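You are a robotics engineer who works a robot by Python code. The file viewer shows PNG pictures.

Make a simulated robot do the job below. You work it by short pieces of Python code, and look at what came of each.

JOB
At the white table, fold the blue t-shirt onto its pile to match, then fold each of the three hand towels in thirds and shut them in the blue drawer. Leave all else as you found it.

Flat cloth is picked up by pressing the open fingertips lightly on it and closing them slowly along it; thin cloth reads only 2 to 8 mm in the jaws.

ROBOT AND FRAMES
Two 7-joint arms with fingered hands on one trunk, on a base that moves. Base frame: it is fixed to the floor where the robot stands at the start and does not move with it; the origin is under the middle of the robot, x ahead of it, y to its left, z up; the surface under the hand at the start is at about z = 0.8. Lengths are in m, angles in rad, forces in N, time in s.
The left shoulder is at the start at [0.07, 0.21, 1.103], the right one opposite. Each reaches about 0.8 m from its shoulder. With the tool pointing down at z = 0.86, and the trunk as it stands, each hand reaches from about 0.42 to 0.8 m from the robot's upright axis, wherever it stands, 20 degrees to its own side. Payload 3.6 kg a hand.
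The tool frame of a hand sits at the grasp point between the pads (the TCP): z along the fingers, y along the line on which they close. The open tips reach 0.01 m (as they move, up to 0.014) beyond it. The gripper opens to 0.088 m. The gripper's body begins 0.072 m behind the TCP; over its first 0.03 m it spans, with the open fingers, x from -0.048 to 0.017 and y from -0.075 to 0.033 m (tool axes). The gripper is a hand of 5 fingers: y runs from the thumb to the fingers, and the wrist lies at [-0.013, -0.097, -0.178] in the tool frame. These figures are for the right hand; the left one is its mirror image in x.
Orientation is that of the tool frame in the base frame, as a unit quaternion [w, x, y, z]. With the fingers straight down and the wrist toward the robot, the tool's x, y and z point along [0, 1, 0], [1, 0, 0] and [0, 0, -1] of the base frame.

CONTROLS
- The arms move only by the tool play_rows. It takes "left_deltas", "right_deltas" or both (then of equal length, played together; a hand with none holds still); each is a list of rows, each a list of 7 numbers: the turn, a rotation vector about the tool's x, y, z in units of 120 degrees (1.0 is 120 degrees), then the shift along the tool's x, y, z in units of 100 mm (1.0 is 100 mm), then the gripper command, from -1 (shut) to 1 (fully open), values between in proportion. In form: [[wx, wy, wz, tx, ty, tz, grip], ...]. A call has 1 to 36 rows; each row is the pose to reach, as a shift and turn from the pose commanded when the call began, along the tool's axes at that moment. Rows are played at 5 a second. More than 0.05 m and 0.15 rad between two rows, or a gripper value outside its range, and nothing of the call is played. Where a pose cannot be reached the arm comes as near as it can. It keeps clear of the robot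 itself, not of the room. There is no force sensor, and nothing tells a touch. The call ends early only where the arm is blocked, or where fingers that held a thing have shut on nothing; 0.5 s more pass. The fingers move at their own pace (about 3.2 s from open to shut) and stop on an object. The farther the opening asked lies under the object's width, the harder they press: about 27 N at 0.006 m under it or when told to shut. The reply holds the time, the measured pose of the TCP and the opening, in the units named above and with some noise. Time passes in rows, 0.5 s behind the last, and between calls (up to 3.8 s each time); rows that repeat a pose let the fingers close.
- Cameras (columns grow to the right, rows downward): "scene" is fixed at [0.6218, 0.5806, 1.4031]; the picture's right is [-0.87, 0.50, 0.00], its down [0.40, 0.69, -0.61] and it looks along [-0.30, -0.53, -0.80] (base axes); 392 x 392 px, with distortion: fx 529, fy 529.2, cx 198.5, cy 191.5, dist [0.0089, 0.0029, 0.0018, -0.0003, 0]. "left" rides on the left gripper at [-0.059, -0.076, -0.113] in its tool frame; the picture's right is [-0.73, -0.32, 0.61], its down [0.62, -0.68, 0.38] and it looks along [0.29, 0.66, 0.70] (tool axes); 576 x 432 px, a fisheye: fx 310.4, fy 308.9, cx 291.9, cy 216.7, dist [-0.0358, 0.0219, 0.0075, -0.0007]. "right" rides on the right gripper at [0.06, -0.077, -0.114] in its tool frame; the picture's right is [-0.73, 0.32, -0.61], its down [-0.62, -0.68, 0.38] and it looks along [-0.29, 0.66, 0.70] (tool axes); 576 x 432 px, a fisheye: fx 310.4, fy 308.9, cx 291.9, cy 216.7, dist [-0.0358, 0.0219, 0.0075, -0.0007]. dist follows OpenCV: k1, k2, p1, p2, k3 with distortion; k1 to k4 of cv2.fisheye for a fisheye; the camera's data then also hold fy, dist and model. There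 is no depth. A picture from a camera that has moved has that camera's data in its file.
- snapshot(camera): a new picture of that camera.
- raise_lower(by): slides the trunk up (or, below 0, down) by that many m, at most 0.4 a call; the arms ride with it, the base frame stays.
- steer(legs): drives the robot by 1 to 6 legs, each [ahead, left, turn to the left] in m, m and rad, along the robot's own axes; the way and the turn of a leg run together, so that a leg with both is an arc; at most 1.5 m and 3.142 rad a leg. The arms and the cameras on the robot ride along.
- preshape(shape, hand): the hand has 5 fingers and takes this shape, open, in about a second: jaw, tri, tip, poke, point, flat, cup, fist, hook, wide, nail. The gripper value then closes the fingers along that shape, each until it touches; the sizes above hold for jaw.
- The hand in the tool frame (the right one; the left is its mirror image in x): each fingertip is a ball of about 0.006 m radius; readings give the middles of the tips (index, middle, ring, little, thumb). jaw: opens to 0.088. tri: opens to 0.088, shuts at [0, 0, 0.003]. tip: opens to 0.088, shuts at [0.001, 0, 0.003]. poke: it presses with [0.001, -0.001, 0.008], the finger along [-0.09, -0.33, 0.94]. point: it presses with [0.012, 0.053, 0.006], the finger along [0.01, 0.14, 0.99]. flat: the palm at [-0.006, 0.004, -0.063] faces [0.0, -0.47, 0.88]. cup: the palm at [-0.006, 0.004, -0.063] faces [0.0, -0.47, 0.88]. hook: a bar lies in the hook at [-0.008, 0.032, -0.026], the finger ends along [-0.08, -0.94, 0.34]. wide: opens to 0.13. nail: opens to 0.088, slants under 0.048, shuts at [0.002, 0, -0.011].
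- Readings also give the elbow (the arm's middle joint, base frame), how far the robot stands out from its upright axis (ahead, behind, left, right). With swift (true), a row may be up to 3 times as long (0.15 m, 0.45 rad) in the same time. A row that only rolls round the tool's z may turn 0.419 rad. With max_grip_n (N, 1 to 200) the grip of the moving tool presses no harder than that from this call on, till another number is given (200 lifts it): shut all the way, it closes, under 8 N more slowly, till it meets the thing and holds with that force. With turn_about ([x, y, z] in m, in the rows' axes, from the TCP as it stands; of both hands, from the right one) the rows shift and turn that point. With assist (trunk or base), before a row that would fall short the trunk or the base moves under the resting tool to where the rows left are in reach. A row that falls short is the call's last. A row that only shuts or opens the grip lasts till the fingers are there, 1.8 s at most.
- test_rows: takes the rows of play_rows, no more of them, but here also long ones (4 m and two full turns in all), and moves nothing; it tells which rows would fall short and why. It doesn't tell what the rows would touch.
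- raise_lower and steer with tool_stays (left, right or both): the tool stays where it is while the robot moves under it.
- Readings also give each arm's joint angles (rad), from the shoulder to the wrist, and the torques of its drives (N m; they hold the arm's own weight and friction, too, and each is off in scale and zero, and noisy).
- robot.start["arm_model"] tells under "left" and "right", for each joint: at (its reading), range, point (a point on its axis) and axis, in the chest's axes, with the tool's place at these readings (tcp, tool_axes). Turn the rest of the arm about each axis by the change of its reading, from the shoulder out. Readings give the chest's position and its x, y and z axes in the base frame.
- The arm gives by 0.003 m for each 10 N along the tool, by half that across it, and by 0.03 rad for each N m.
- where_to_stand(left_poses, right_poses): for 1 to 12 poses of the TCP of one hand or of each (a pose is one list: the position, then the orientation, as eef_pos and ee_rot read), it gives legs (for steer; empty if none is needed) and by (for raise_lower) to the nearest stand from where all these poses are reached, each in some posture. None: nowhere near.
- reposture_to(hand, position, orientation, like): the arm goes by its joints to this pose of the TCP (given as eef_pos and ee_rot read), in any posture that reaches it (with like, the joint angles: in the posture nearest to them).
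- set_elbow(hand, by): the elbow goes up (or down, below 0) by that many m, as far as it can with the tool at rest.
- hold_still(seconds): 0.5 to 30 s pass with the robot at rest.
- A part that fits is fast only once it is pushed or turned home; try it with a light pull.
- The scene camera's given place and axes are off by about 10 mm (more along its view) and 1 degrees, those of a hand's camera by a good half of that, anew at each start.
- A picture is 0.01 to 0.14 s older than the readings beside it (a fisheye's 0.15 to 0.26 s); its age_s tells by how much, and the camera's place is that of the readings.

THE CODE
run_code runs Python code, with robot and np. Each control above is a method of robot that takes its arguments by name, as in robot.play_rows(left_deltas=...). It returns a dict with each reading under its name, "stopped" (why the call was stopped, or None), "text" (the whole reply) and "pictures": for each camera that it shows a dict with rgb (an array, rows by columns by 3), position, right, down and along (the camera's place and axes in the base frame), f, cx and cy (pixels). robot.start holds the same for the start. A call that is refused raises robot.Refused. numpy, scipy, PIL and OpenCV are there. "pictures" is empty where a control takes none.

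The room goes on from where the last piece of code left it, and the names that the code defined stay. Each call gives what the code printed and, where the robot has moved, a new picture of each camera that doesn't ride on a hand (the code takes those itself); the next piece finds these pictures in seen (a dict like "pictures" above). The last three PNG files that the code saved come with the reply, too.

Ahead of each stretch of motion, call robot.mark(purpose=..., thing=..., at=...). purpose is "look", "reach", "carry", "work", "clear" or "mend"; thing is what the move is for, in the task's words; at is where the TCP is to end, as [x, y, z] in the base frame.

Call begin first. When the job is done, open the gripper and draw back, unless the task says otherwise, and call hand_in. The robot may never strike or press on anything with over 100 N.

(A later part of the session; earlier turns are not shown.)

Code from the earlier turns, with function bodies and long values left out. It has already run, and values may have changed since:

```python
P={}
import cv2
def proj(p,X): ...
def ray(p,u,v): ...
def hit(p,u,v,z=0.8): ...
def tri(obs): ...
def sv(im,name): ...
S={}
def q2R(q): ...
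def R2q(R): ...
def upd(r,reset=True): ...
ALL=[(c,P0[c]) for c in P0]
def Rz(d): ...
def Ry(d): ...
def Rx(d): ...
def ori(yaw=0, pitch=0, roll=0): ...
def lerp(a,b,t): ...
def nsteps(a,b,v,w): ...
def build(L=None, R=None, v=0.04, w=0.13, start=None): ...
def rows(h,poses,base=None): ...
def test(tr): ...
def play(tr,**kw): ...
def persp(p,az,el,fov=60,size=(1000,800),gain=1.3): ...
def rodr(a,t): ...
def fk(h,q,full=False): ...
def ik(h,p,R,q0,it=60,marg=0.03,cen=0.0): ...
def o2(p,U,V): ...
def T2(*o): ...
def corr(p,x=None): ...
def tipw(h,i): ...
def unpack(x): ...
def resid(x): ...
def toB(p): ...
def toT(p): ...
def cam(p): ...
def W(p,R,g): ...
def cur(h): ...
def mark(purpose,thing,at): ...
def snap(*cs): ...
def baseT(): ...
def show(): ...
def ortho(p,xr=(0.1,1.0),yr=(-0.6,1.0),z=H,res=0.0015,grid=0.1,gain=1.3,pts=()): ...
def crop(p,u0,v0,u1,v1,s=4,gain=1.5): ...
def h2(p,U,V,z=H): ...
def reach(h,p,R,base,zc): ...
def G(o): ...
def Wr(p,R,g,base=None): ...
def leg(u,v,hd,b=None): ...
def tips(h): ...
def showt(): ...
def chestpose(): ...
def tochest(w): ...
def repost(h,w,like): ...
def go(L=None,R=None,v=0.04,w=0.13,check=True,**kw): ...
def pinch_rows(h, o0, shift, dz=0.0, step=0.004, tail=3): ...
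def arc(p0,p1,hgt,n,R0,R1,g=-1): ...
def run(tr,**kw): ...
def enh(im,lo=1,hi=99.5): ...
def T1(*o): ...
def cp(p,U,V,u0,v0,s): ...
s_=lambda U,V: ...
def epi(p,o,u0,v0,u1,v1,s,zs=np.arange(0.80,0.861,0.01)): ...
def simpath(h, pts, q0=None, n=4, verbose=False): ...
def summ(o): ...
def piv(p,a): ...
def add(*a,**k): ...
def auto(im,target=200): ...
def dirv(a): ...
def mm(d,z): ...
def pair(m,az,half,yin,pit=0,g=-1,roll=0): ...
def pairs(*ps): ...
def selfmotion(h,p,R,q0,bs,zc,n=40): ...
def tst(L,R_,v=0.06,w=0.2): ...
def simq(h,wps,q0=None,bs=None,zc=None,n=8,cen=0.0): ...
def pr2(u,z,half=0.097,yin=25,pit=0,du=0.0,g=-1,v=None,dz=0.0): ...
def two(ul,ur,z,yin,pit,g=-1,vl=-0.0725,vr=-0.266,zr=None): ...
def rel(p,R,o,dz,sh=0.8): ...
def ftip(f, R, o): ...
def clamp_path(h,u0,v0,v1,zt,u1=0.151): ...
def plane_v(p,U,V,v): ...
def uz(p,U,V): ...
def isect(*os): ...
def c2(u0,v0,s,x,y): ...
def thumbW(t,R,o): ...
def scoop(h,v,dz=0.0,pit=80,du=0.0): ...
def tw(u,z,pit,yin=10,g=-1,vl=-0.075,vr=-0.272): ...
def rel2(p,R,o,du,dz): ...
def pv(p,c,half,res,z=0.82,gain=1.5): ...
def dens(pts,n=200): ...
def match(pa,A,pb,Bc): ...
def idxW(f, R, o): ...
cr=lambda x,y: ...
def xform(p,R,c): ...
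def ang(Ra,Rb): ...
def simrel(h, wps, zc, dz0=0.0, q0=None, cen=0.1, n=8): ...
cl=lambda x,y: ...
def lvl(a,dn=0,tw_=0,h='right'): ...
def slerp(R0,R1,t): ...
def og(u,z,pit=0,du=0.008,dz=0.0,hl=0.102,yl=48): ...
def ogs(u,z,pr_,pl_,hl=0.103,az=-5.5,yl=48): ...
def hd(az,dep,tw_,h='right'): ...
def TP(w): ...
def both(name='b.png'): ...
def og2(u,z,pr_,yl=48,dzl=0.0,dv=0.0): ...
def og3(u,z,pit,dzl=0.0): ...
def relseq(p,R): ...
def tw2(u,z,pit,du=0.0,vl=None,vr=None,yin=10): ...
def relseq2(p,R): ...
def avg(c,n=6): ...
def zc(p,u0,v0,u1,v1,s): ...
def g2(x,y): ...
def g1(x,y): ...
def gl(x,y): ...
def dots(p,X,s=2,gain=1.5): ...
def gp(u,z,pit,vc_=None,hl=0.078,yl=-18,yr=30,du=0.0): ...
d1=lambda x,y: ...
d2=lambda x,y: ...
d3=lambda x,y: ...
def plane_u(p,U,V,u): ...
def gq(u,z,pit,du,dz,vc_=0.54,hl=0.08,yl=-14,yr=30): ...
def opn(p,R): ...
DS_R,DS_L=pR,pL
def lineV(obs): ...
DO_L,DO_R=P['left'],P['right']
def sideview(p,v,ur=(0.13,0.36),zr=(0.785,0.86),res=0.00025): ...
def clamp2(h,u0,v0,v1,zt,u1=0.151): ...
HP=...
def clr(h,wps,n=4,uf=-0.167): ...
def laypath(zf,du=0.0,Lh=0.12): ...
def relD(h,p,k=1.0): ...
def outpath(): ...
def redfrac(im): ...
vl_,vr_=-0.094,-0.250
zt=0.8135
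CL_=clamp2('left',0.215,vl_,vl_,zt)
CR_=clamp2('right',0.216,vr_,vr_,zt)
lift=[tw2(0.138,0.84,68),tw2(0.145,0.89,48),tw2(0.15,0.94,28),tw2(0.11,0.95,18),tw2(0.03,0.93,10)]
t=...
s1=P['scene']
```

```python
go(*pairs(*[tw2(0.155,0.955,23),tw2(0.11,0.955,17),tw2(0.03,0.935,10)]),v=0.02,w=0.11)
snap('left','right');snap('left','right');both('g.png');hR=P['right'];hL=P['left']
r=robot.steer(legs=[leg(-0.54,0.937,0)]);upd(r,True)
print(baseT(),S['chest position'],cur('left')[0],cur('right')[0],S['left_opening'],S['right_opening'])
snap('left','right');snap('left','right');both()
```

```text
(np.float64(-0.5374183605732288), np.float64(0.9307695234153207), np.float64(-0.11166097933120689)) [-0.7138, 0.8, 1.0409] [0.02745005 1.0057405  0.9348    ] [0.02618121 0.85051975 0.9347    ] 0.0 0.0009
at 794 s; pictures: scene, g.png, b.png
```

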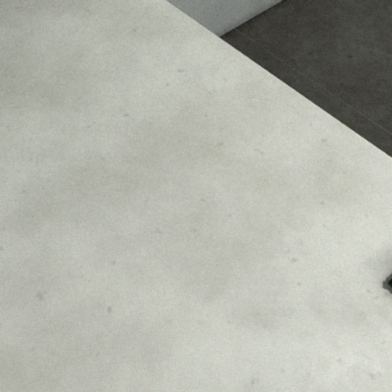

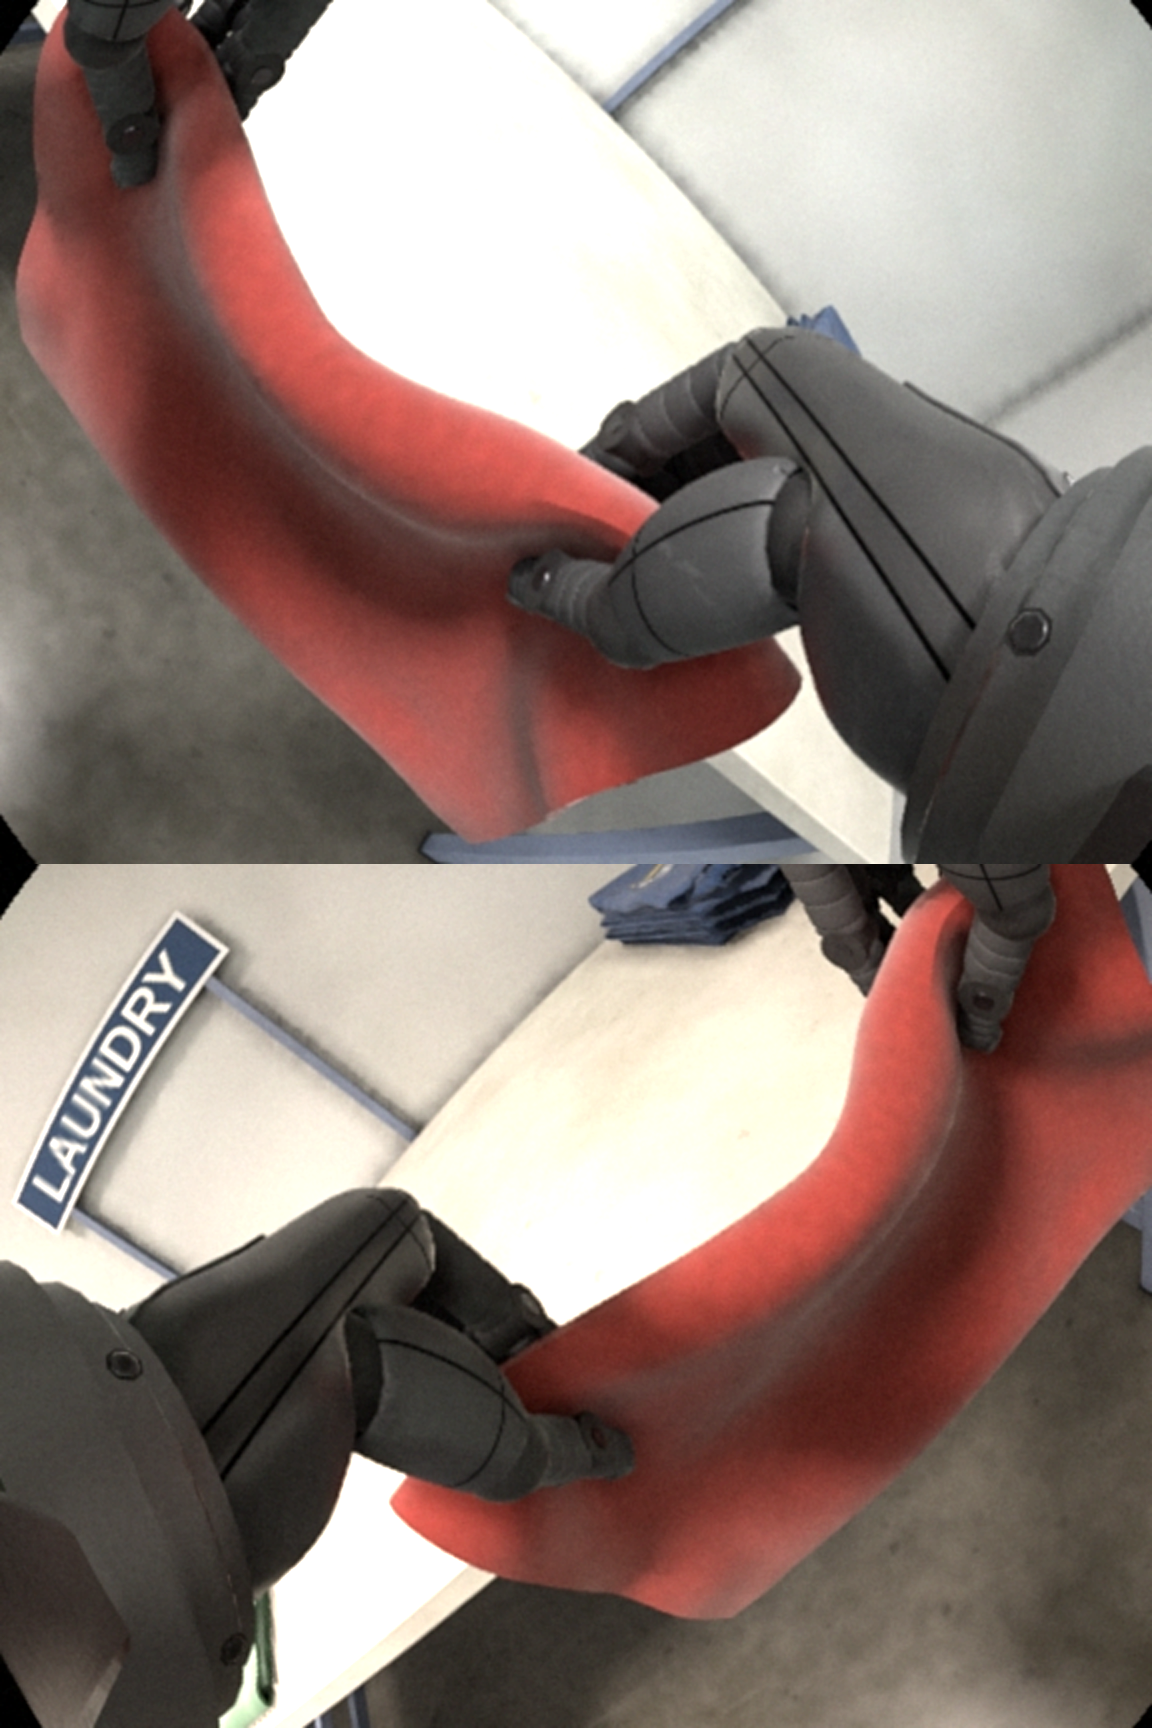

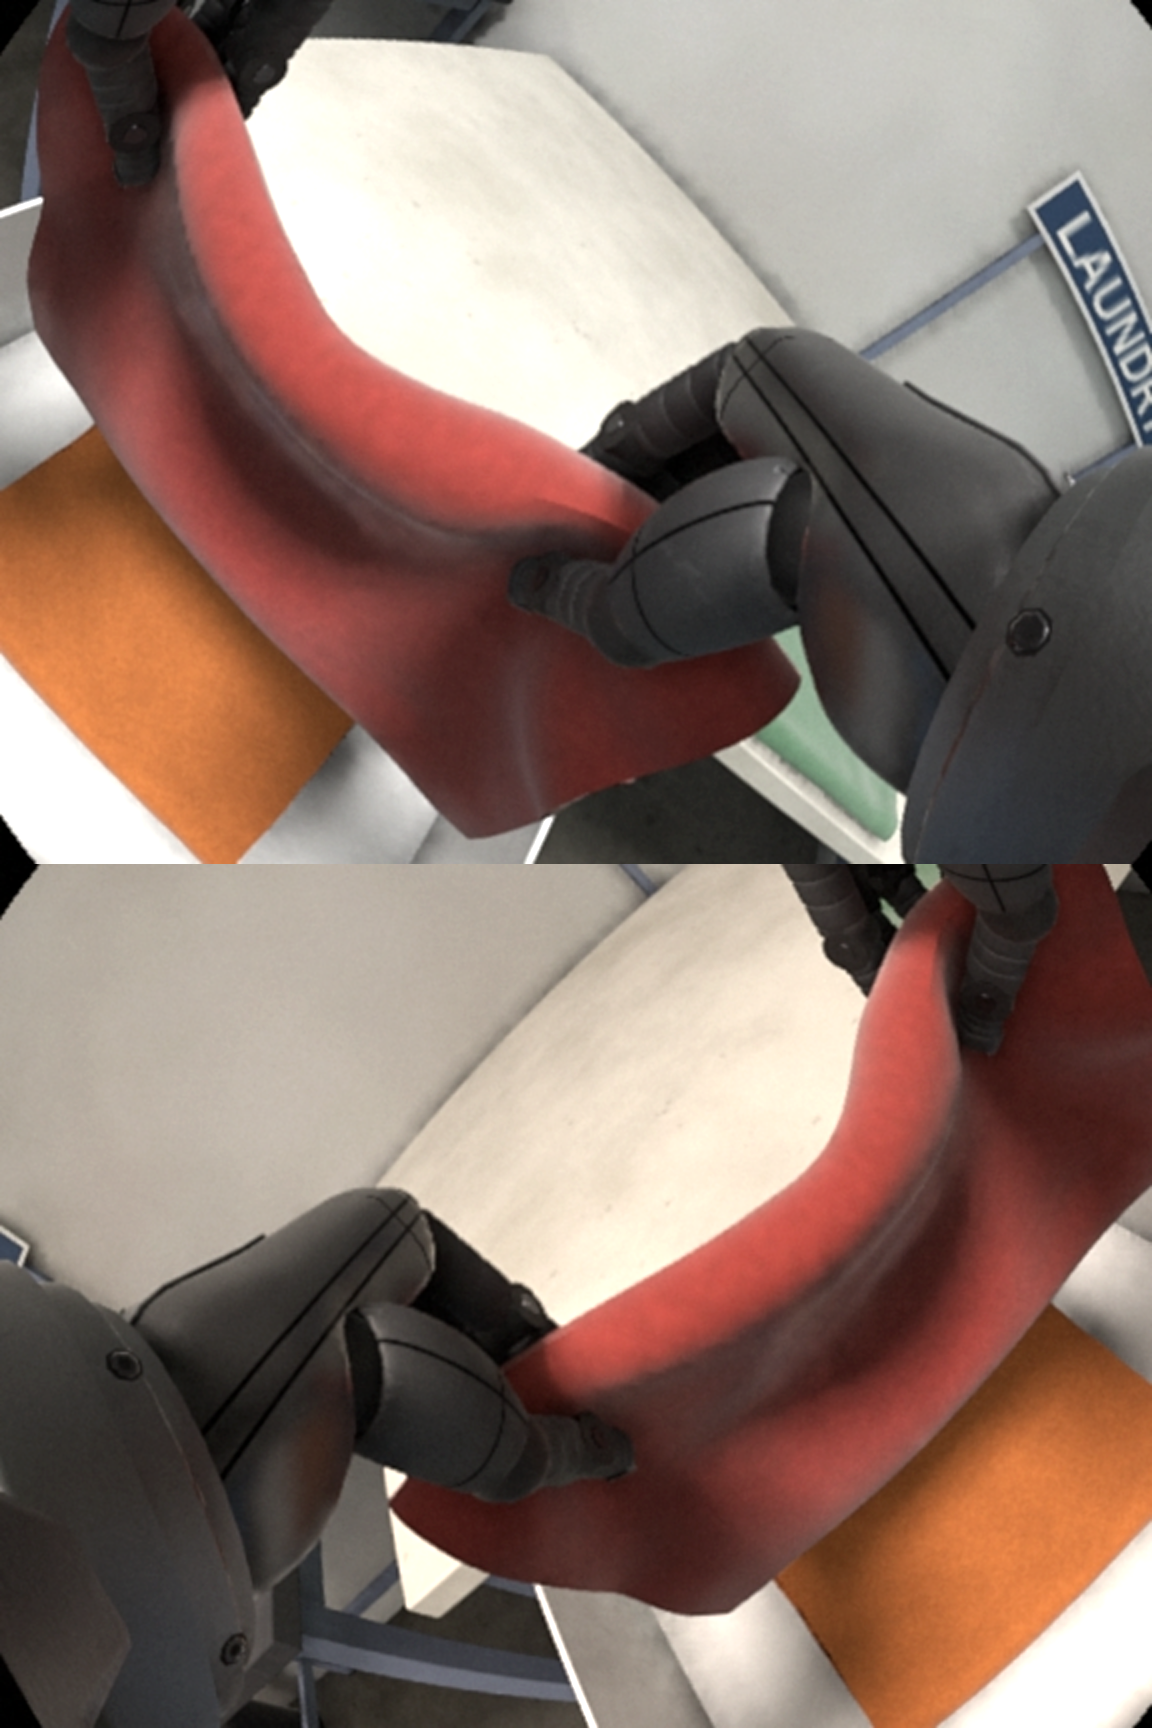

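```python
vl_,vr_=1.022,0.864
ps=[tw2(0.055,0.87,24),tw2(0.078,0.80,30),tw2(0.082,0.767,30),tw2(0.060,0.751,27),tw2(0.020,0.715,17),tw2(-0.008,0.682,8),tw2(-0.020,0.663,4)]
print(clr('right',pairs(*ps)[1]+relD('right',toT(ps[-1][1][0]))))
go(*pairs(*ps),v=[0.025,0.022,0.014,0.012,0.012,0.012,0.01],w=0.1)
snap('left','right');snap('left','right');both()
print(toT(S['left_eef_pos']),toT(S['right_eef_pos']),S['left_opening'],S['right_opening'])
sv(np.hstack([auto(ortho(P[c],(-0.15,0.25),(0.72,1.17),0.65,0.0006,0.05,1.0)) for c in('left','right')]),'o.png')
```

```text
[(0.186, 0.124), (0.116, 0.058), (0.089, 0.032), (0.075, 0.035), (0.059, 0.056), (0.044, 0.084), (0.035, 0.107), (0.035, 0.119), (0.035, 0.12), (0.034, 0.121), (0.034, 0.122), (0.034, 0.123), (0.035, 0.124), (0.039, 0.126), (0.046, 0.129), (0.052, 0.132)]
[-0.02012756  1.02201383  0.6634    ] [-0.01986374  0.86483835  0.6633    ] 0.0 0.0009
at 800 s; pictures: scene, b.png, o.png
```

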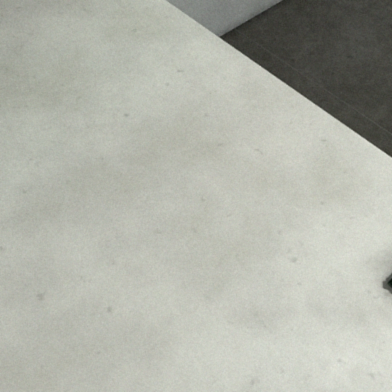

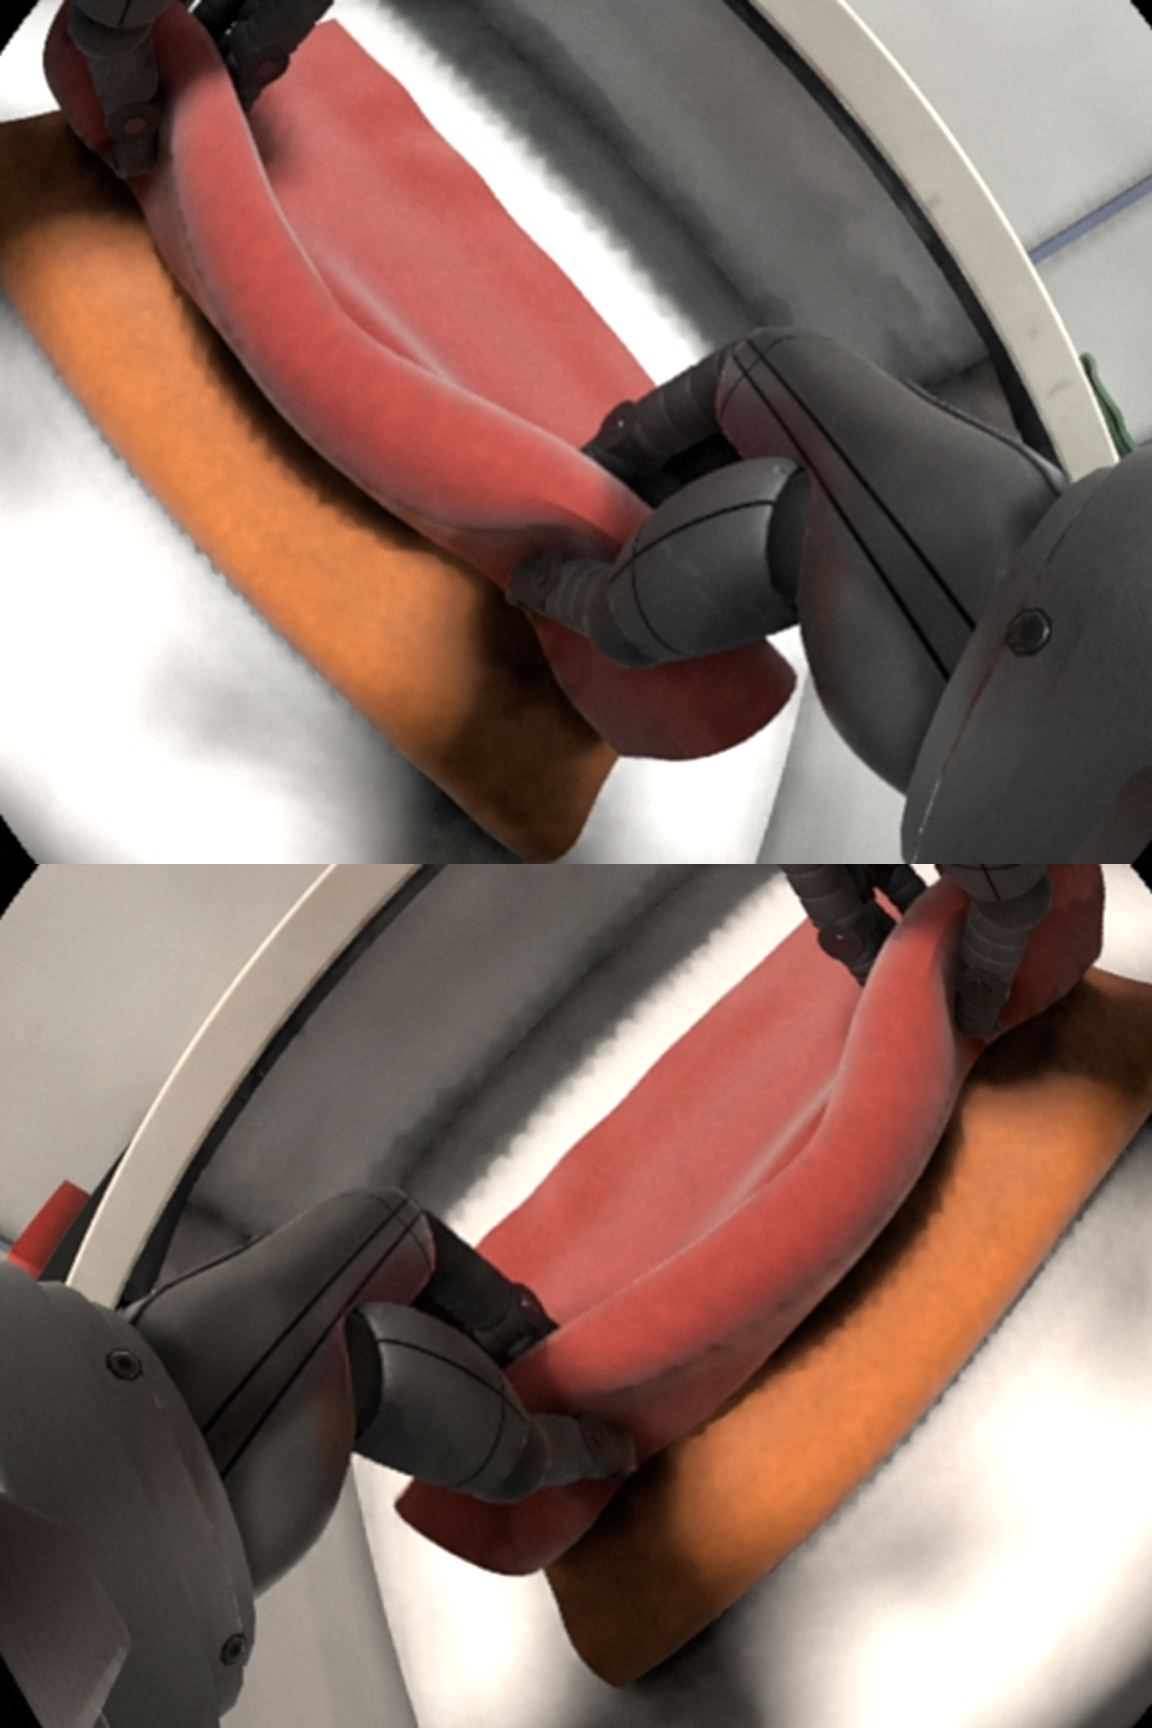

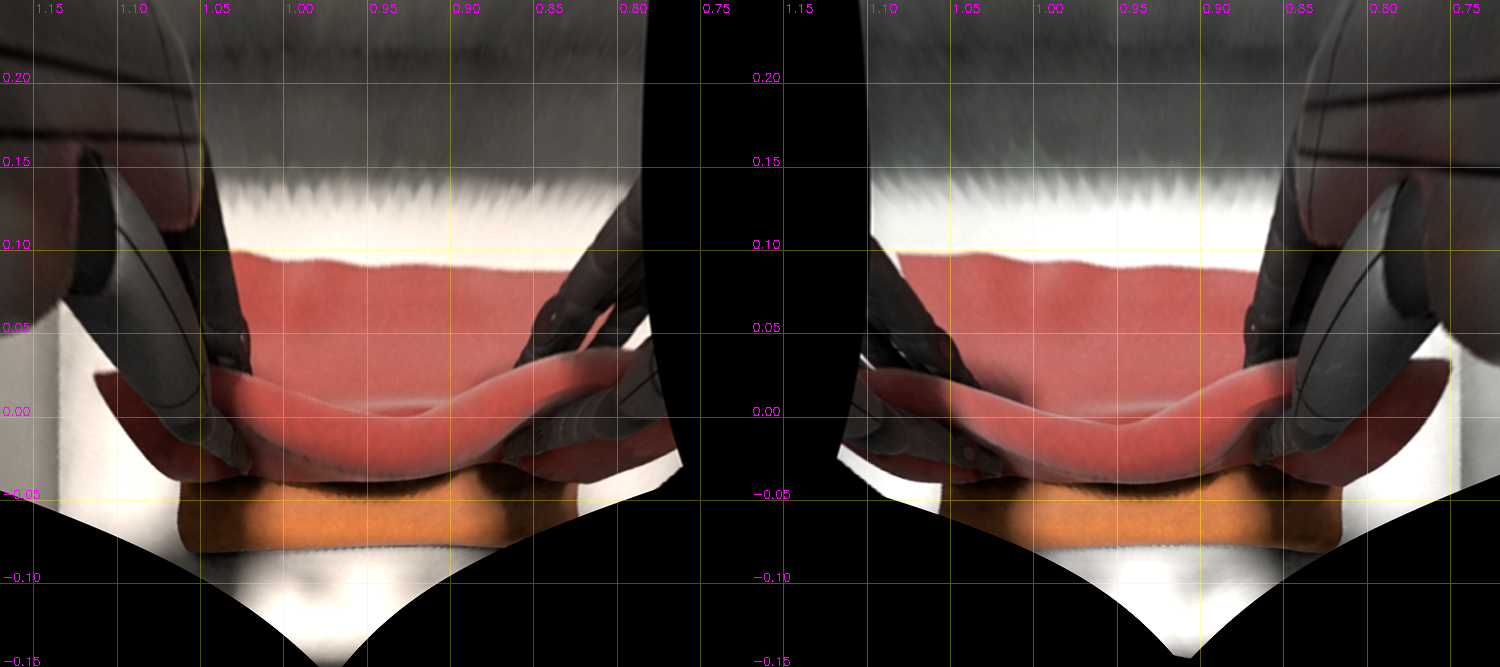

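```python
e=tw2(-0.034,0.667,4)
pl,pr=toT(e[0][0]),toT(e[1][0])
sl,sr=relD('left',pl,0.9),relD('right',pr,0.9)
print(clr('right',[e[1]]+sr))
go([e[0]],[e[1]],v=0.008)
mark('clear','red hand towel',pl+[-0.033,0,0.052])
run({'left':sl,'right':sr})
snap('left','right');snap('left','right');both()
print(S['left_opening'],S['right_opening'])
sv(np.hstack([auto(ortho(P[c],(-0.15,0.25),(0.72,1.17),0.648,0.0006,0.05,1.0)) for c in('left','right')]),'o.png')
```

```text
[(0.023, 0.122), (0.023, 0.13), (0.022, 0.131), (0.022, 0.132), (0.023, 0.133), (0.024, 0.134), (0.028, 0.135), (0.034, 0.137), (0.042, 0.139), (0.045, 0.142)]
0.0606 0.0577
at 803 s; pictures: scene, b.png, o.png
```

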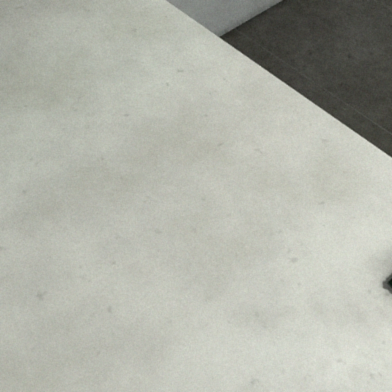

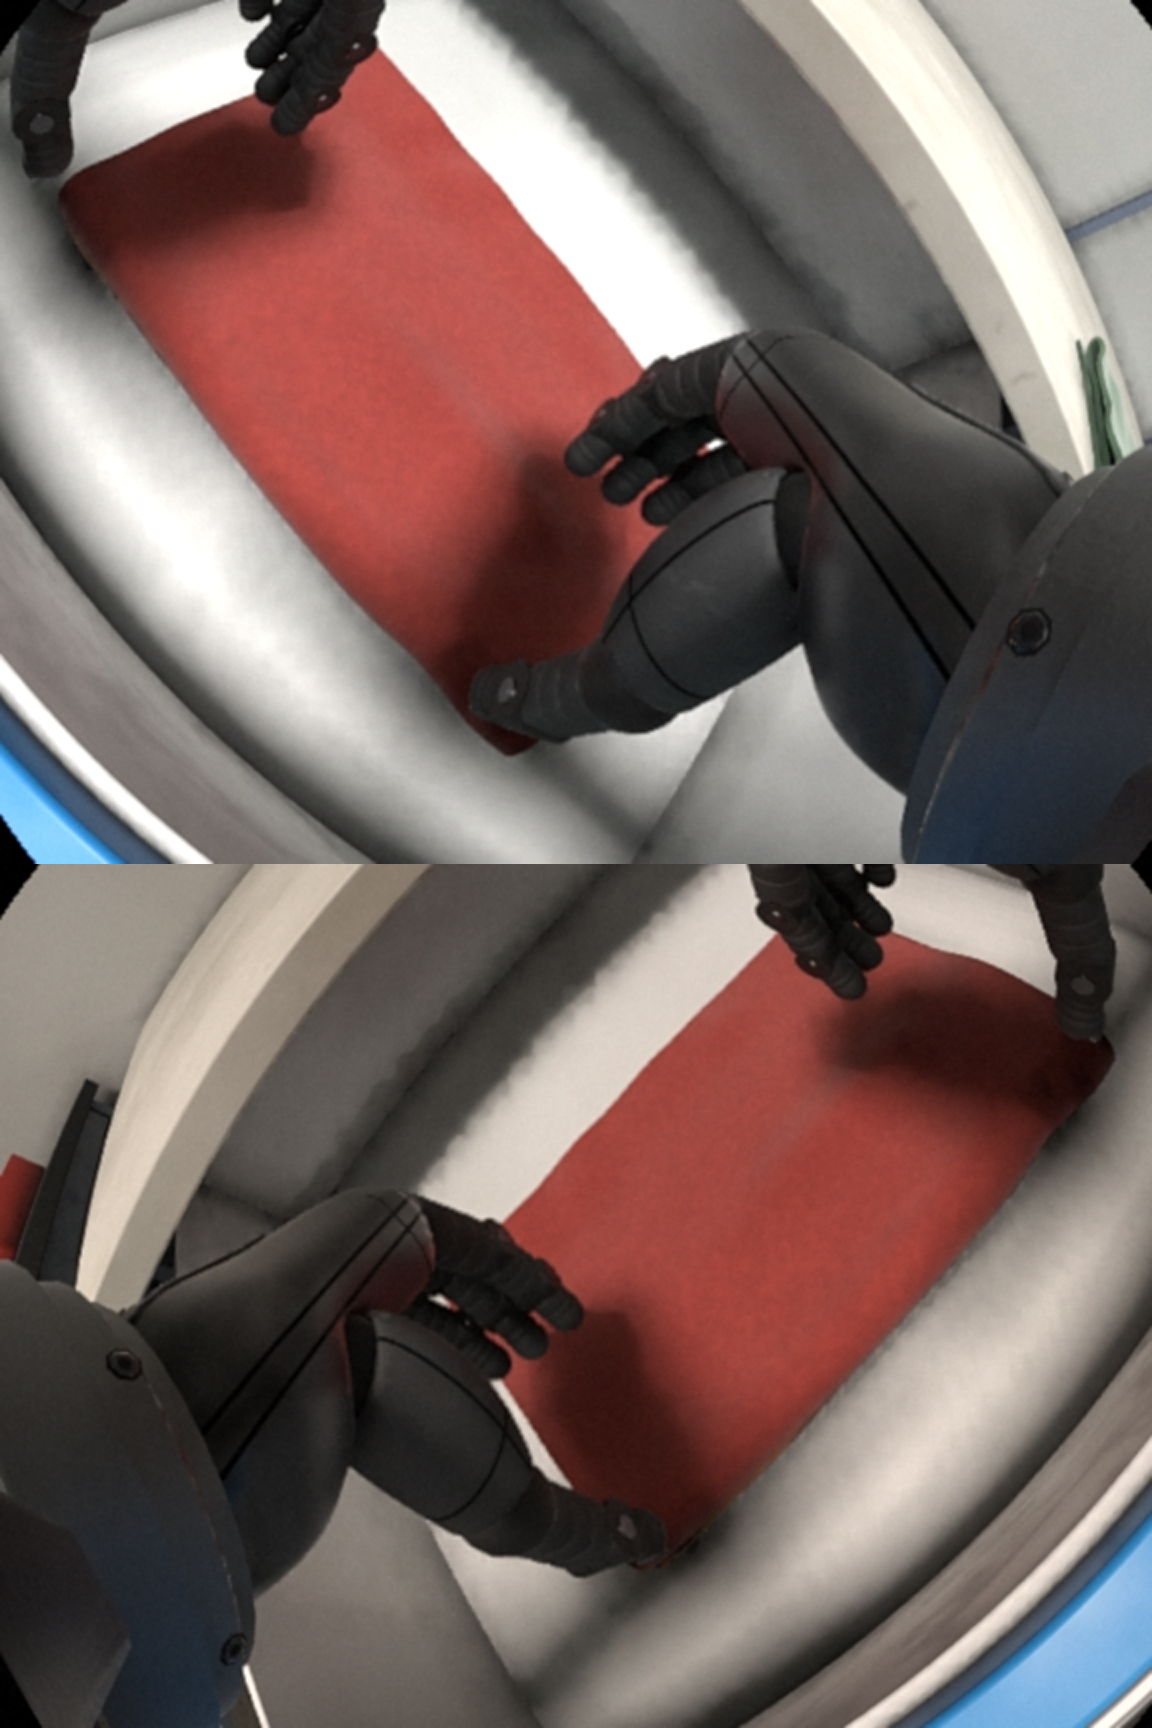

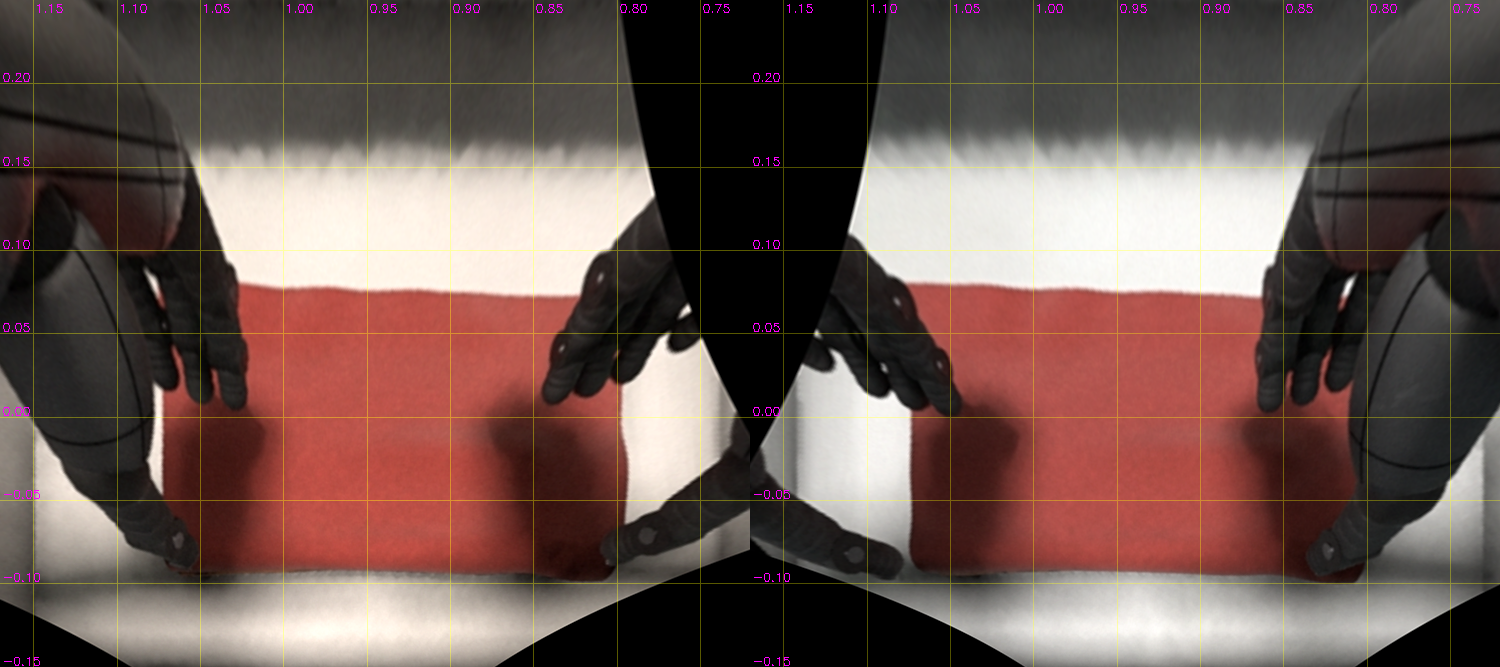

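```python
def boxd(X): 
    lo=np.array([-0.181,0.688,0.6]);hi=np.array([0.15,1.19,0.759]);return np.linalg.norm(np.maximum(np.maximum(lo-X,X-hi),0),axis=-1)
def armclr(h,q,bs,zc_=1.043):
    Rb=Rz(bs[2]);p,R,pts,axs=fk(h,q,True);o=np.array([bs[0],bs[1],zc_])
    el,wr=Rb@pts[3]+o,Rb@pts[5]+o;seg=el+np.linspace(0,1,12)[:,None]*(wr-el)
    Q=Rb@p+o+((Rb@R)@(HP*[-1 if h=='left' else 1,1,1]).T).T
    return round(float(min((boxd(seg)-0.05).min(),boxd(wr)-0.06)),3),round(float(boxd(Q).min()),3),el.round(2)
q0l,q0r=S['left_joint angles'],S['right_joint angles']
for bv,vl1,vr1,yl,yr in[(0.50,0.59,0.43,-10,10),(0.36,0.59,0.43,-5,15),(0.30,0.59,0.43,0,18),(0.40,0.53,0.37,-10,10),(0.34,0.53,0.37,-8,12),(0.38,0.47,0.29,-10,10)]:
    b_=(-0.54,bv,0);out=[]
    for h,vv,yy,q0 in(('left',vl1,yl,q0l),('right',vr1,yr,q0r)):
        sg=1 if h=='left' else -1
        pts=[([0.1,bv+sg*0.1,0.89],ori(-10*sg,27),b_,1.043),([0.175,vv,0.79],ori(yy,27),b_,1.043),([0.135,vv,0.779],ori(yy,70),b_,1.043),([0.15,vv,0.779],ori(yy,80),b_,1.043),([0.135,vv,0.81],ori(yy,80),b_,1.043)]
        o=simpath(h,pts,q0=q0);out.append(summ(o))
        if h=='left': out.append([armclr(h,x[1],b_) for x in o[2:4]])
    print(bv,vl1,yl,out)
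```

```text
0.5 0.59 -10 ['ok ok ok ok ok', [(-0.04, 0.029, array([-0.29,  0.81,  0.82])), (-0.05, 0.031, array([-0.26,  0.78,  0.83]))], 'ok ok ok ok ok']
0.36 0.59 -5 ['ok ok ok ok ok', [(-0.02, 0.039, array([-0.33,  0.72,  0.82])), (-0.02, 0.04, array([-0.29,  0.71,  0.84]))], 'ok ok ok ok ok']
0.3 0.59 0 ['ok ok ok ok ok', [(0.007, 0.05, array([-0.34,  0.68,  0.83])), (0.008, 0.05, array([-0.29,  0.67,  0.85]))], 'ok ok ok 0.021 0.009']
0.4 0.53 -10 ['ok ok ok ok ok', [(-0.009, 0.089, array([-0.3 ,  0.73,  0.81])), (-0.007, 0.091, array([-0.27,  0.71,  0.84]))], 'ok ok ok ok ok']
0.34 0.53 -8 ['ok ok ok ok ok', [(0.013, 0.093, array([-0.32,  0.69,  0.81])), (0.012, 0.094, array([-0.28,  0.68,  0.84]))], 'ok ok ok ok ok']
0.38 0.47 -10 ['ok ok ok ok ok', [(0.024, 0.149, array([-0.29,  0.69,  0.82])), (0.029, 0.151, array([-0.26,  0.66,  0.83]))], 'ok ok ok ok ok']
at 803 s; pictures: none, as the robot has not moved
```

```python
def sideview(p,v,ur=(0.13,0.36),zr=(0.785,0.86),res=0.00025):
    us=np.arange(ur[0],ur[1],res);zs=np.arange(zr[1],zr[0],-res);U,Z=np.meshgrid(us,zs)
    a,b2,ok=proj(p,np.stack([U,np.full_like(U,v),Z],-1));im=cv2.remap(p['rgb'],a.astype(np.float32),b2.astype(np.float32),cv2.INTER_CUBIC)[...,1].astype(float)
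    lo,hi=np.percentile(im[im>3],[0.5,85]) if (im>3).any() else (0,1);im=np.repeat((255*np.clip((im-lo)/(hi-lo),0,1)**0.8).astype(np.uint8)[...,None],3,2).copy()
    for g in np.arange(np.ceil(ur[0]*100),ur[1]*100):
        x=int((g/100-ur[0])/res);cv2.line(im,(x,im.shape[0]-(14 if g%5==0 else 7)),(x,im.shape[0]),(0,0,255),1)
        if g%5==0: cv2.putText(im,'%.2f'%(g/100),(x-14,im.shape[0]-18),0,0.4,(0,0,255),1)
    return im
snap('right');a1=avg('right',4)
sv(np.vstack([sideview(DO_L,0.657),sideview(a1 if isinstance(a1,dict) else P['right'],0.657),sideview(DS_L,0.657)]),'g.png')
```

```text
at 803 s; pictures: g.png
```

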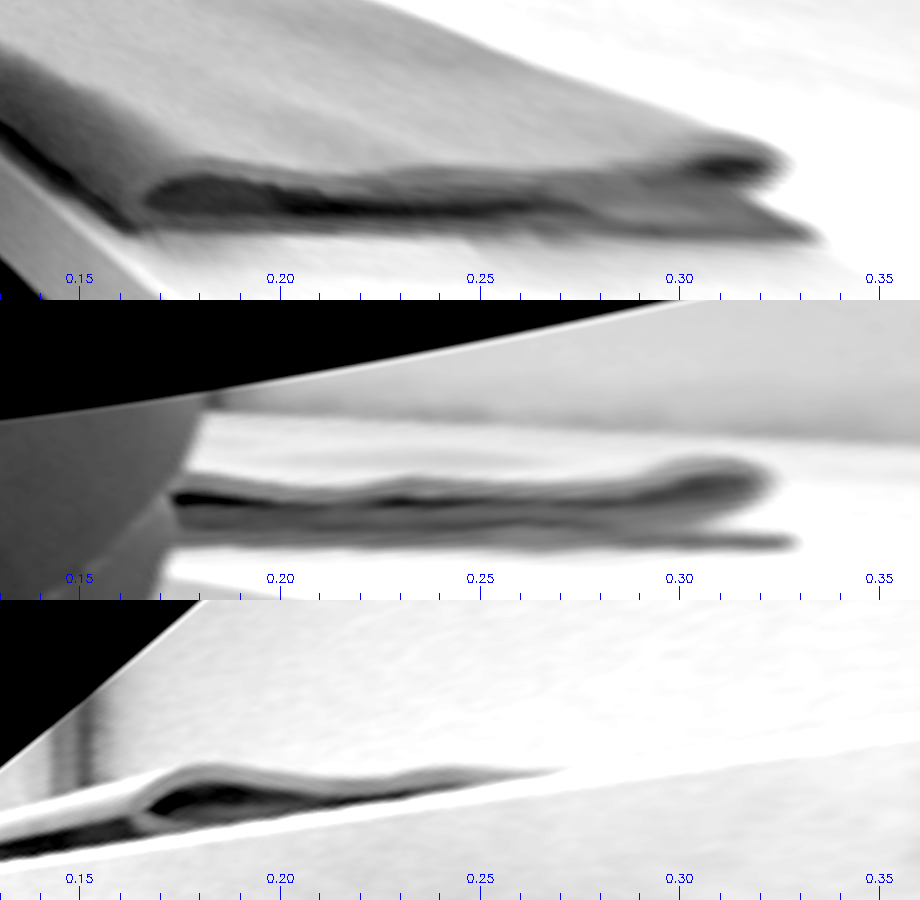

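```python
mark('reach','green hand towel',[0.217,0.615,0.82])
L,R_=outpath();print(clr('right',R_))
go(L[:2],R_[:2],v=0.04,w=0.13)
snap('left','right');snap('left','right');both('g.png')
r=robot.steer(legs=[leg(-0.54,0.36,0)]);upd(r,True)
print(baseT(),S['chest position'],cur('left')[0],cur('right')[0])
vl0,vr0,sh=0.617,0.427,0.165
vl_,vr_=vl0-sh,vr0-sh;zt=0.8128
def clamp3(h,u0,v0,v1,zt,u1=0.151):
    sg=1 if h=='left' else -1
    return [ftip([u0-0.006,v0,zt+0.035],ori(-10*sg,27),0.086),ftip([u0,v0,zt],ori(-10*sg,27),0.086),ftip([u0-0.002,v1+0.02,zt],ori(-10*sg,28),0.086),ftip([u0-0.012,v1,zt],ori(-10*sg,35),0.082),ftip([(u0+u1)/2,v1,zt],ori(-10*sg,48.5),0.076),ftip([u1,v1,zt],ori(-10*sg,70),0.066)]
CL_=clamp3('left',0.216,vl0,vl_,zt);CR_=clamp3('right',0.219,vr0,vr_,zt)
pre=([W([0.11,vl0,0.885],ori(-10,27),G(0.088))],[W([0.11,vr0,0.885],ori(10,27),G(0.088))])
t=tst(pre[0]+CL_+scoop('left',vl_,0.004,du=0.003),pre[1]+CR_+scoop('right',vr_,0.004,du=0.003));print(t)
print([armclr('left',q,baseT()) for q,e in simq('left',pre[0]+CL_+scoop('left',vl_,0.004,du=0.003)[::4],zc=1.043,cen=0.05)])
assert 'every row' in t[1]
go(*pre,v=0.04)
snap('left','right','scene');snap('left','right','scene');both()
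sv(np.hstack([auto(ortho(P[c],(0.08,0.4),(0.3,0.75),0.808,0.0006,0.05,1.0)) for c in('left','right')]),'o.png')
print(toT(S['left_elbow']))
```

```text
[(0.06, 0.121), (0.117, 0.115), (0.192, 0.126)]
(np.float64(-0.5374364804687484), np.float64(0.3600116240642303), np.float64(0.6331841543388634)) [-0.5954, 0.2431, 1.0398] [0.02026866 0.47111094 0.8648    ] [0.02340675 0.26705702 0.8658    ]
(30, 'every row is in reach')
[(0.181, 0.147, array([-0.3 ,  0.82,  1.02])), (0.126, 0.096, array([-0.26,  0.79,  0.99])), (0.089, 0.062, array([-0.26,  0.77,  0.96])), (0.109, 0.154, array([-0.22,  0.7 ,  0.92])), (0.081, 0.171, array([-0.24,  0.69,  0.89])), (0.048, 0.167, array([-0.27,  0.68,  0.83])), (0.05, 0.164, array([-0.31,  0.65,  0.8 ])), (0.044, 0.173, array([-0.28,  0.65,  0.82])), (0.044, 0.171, array([-0.26,  0.65,  0.83])), (0.038, 0.169, array([-0.27,  0.66,  0.83])), (0.038, 0.171, array([-0.27,  0.67,  0.83]))]
[-0.29380947  0.82348527  1.029     ]
at 811 s; pictures: scene, g.png, b.png, o.png
```

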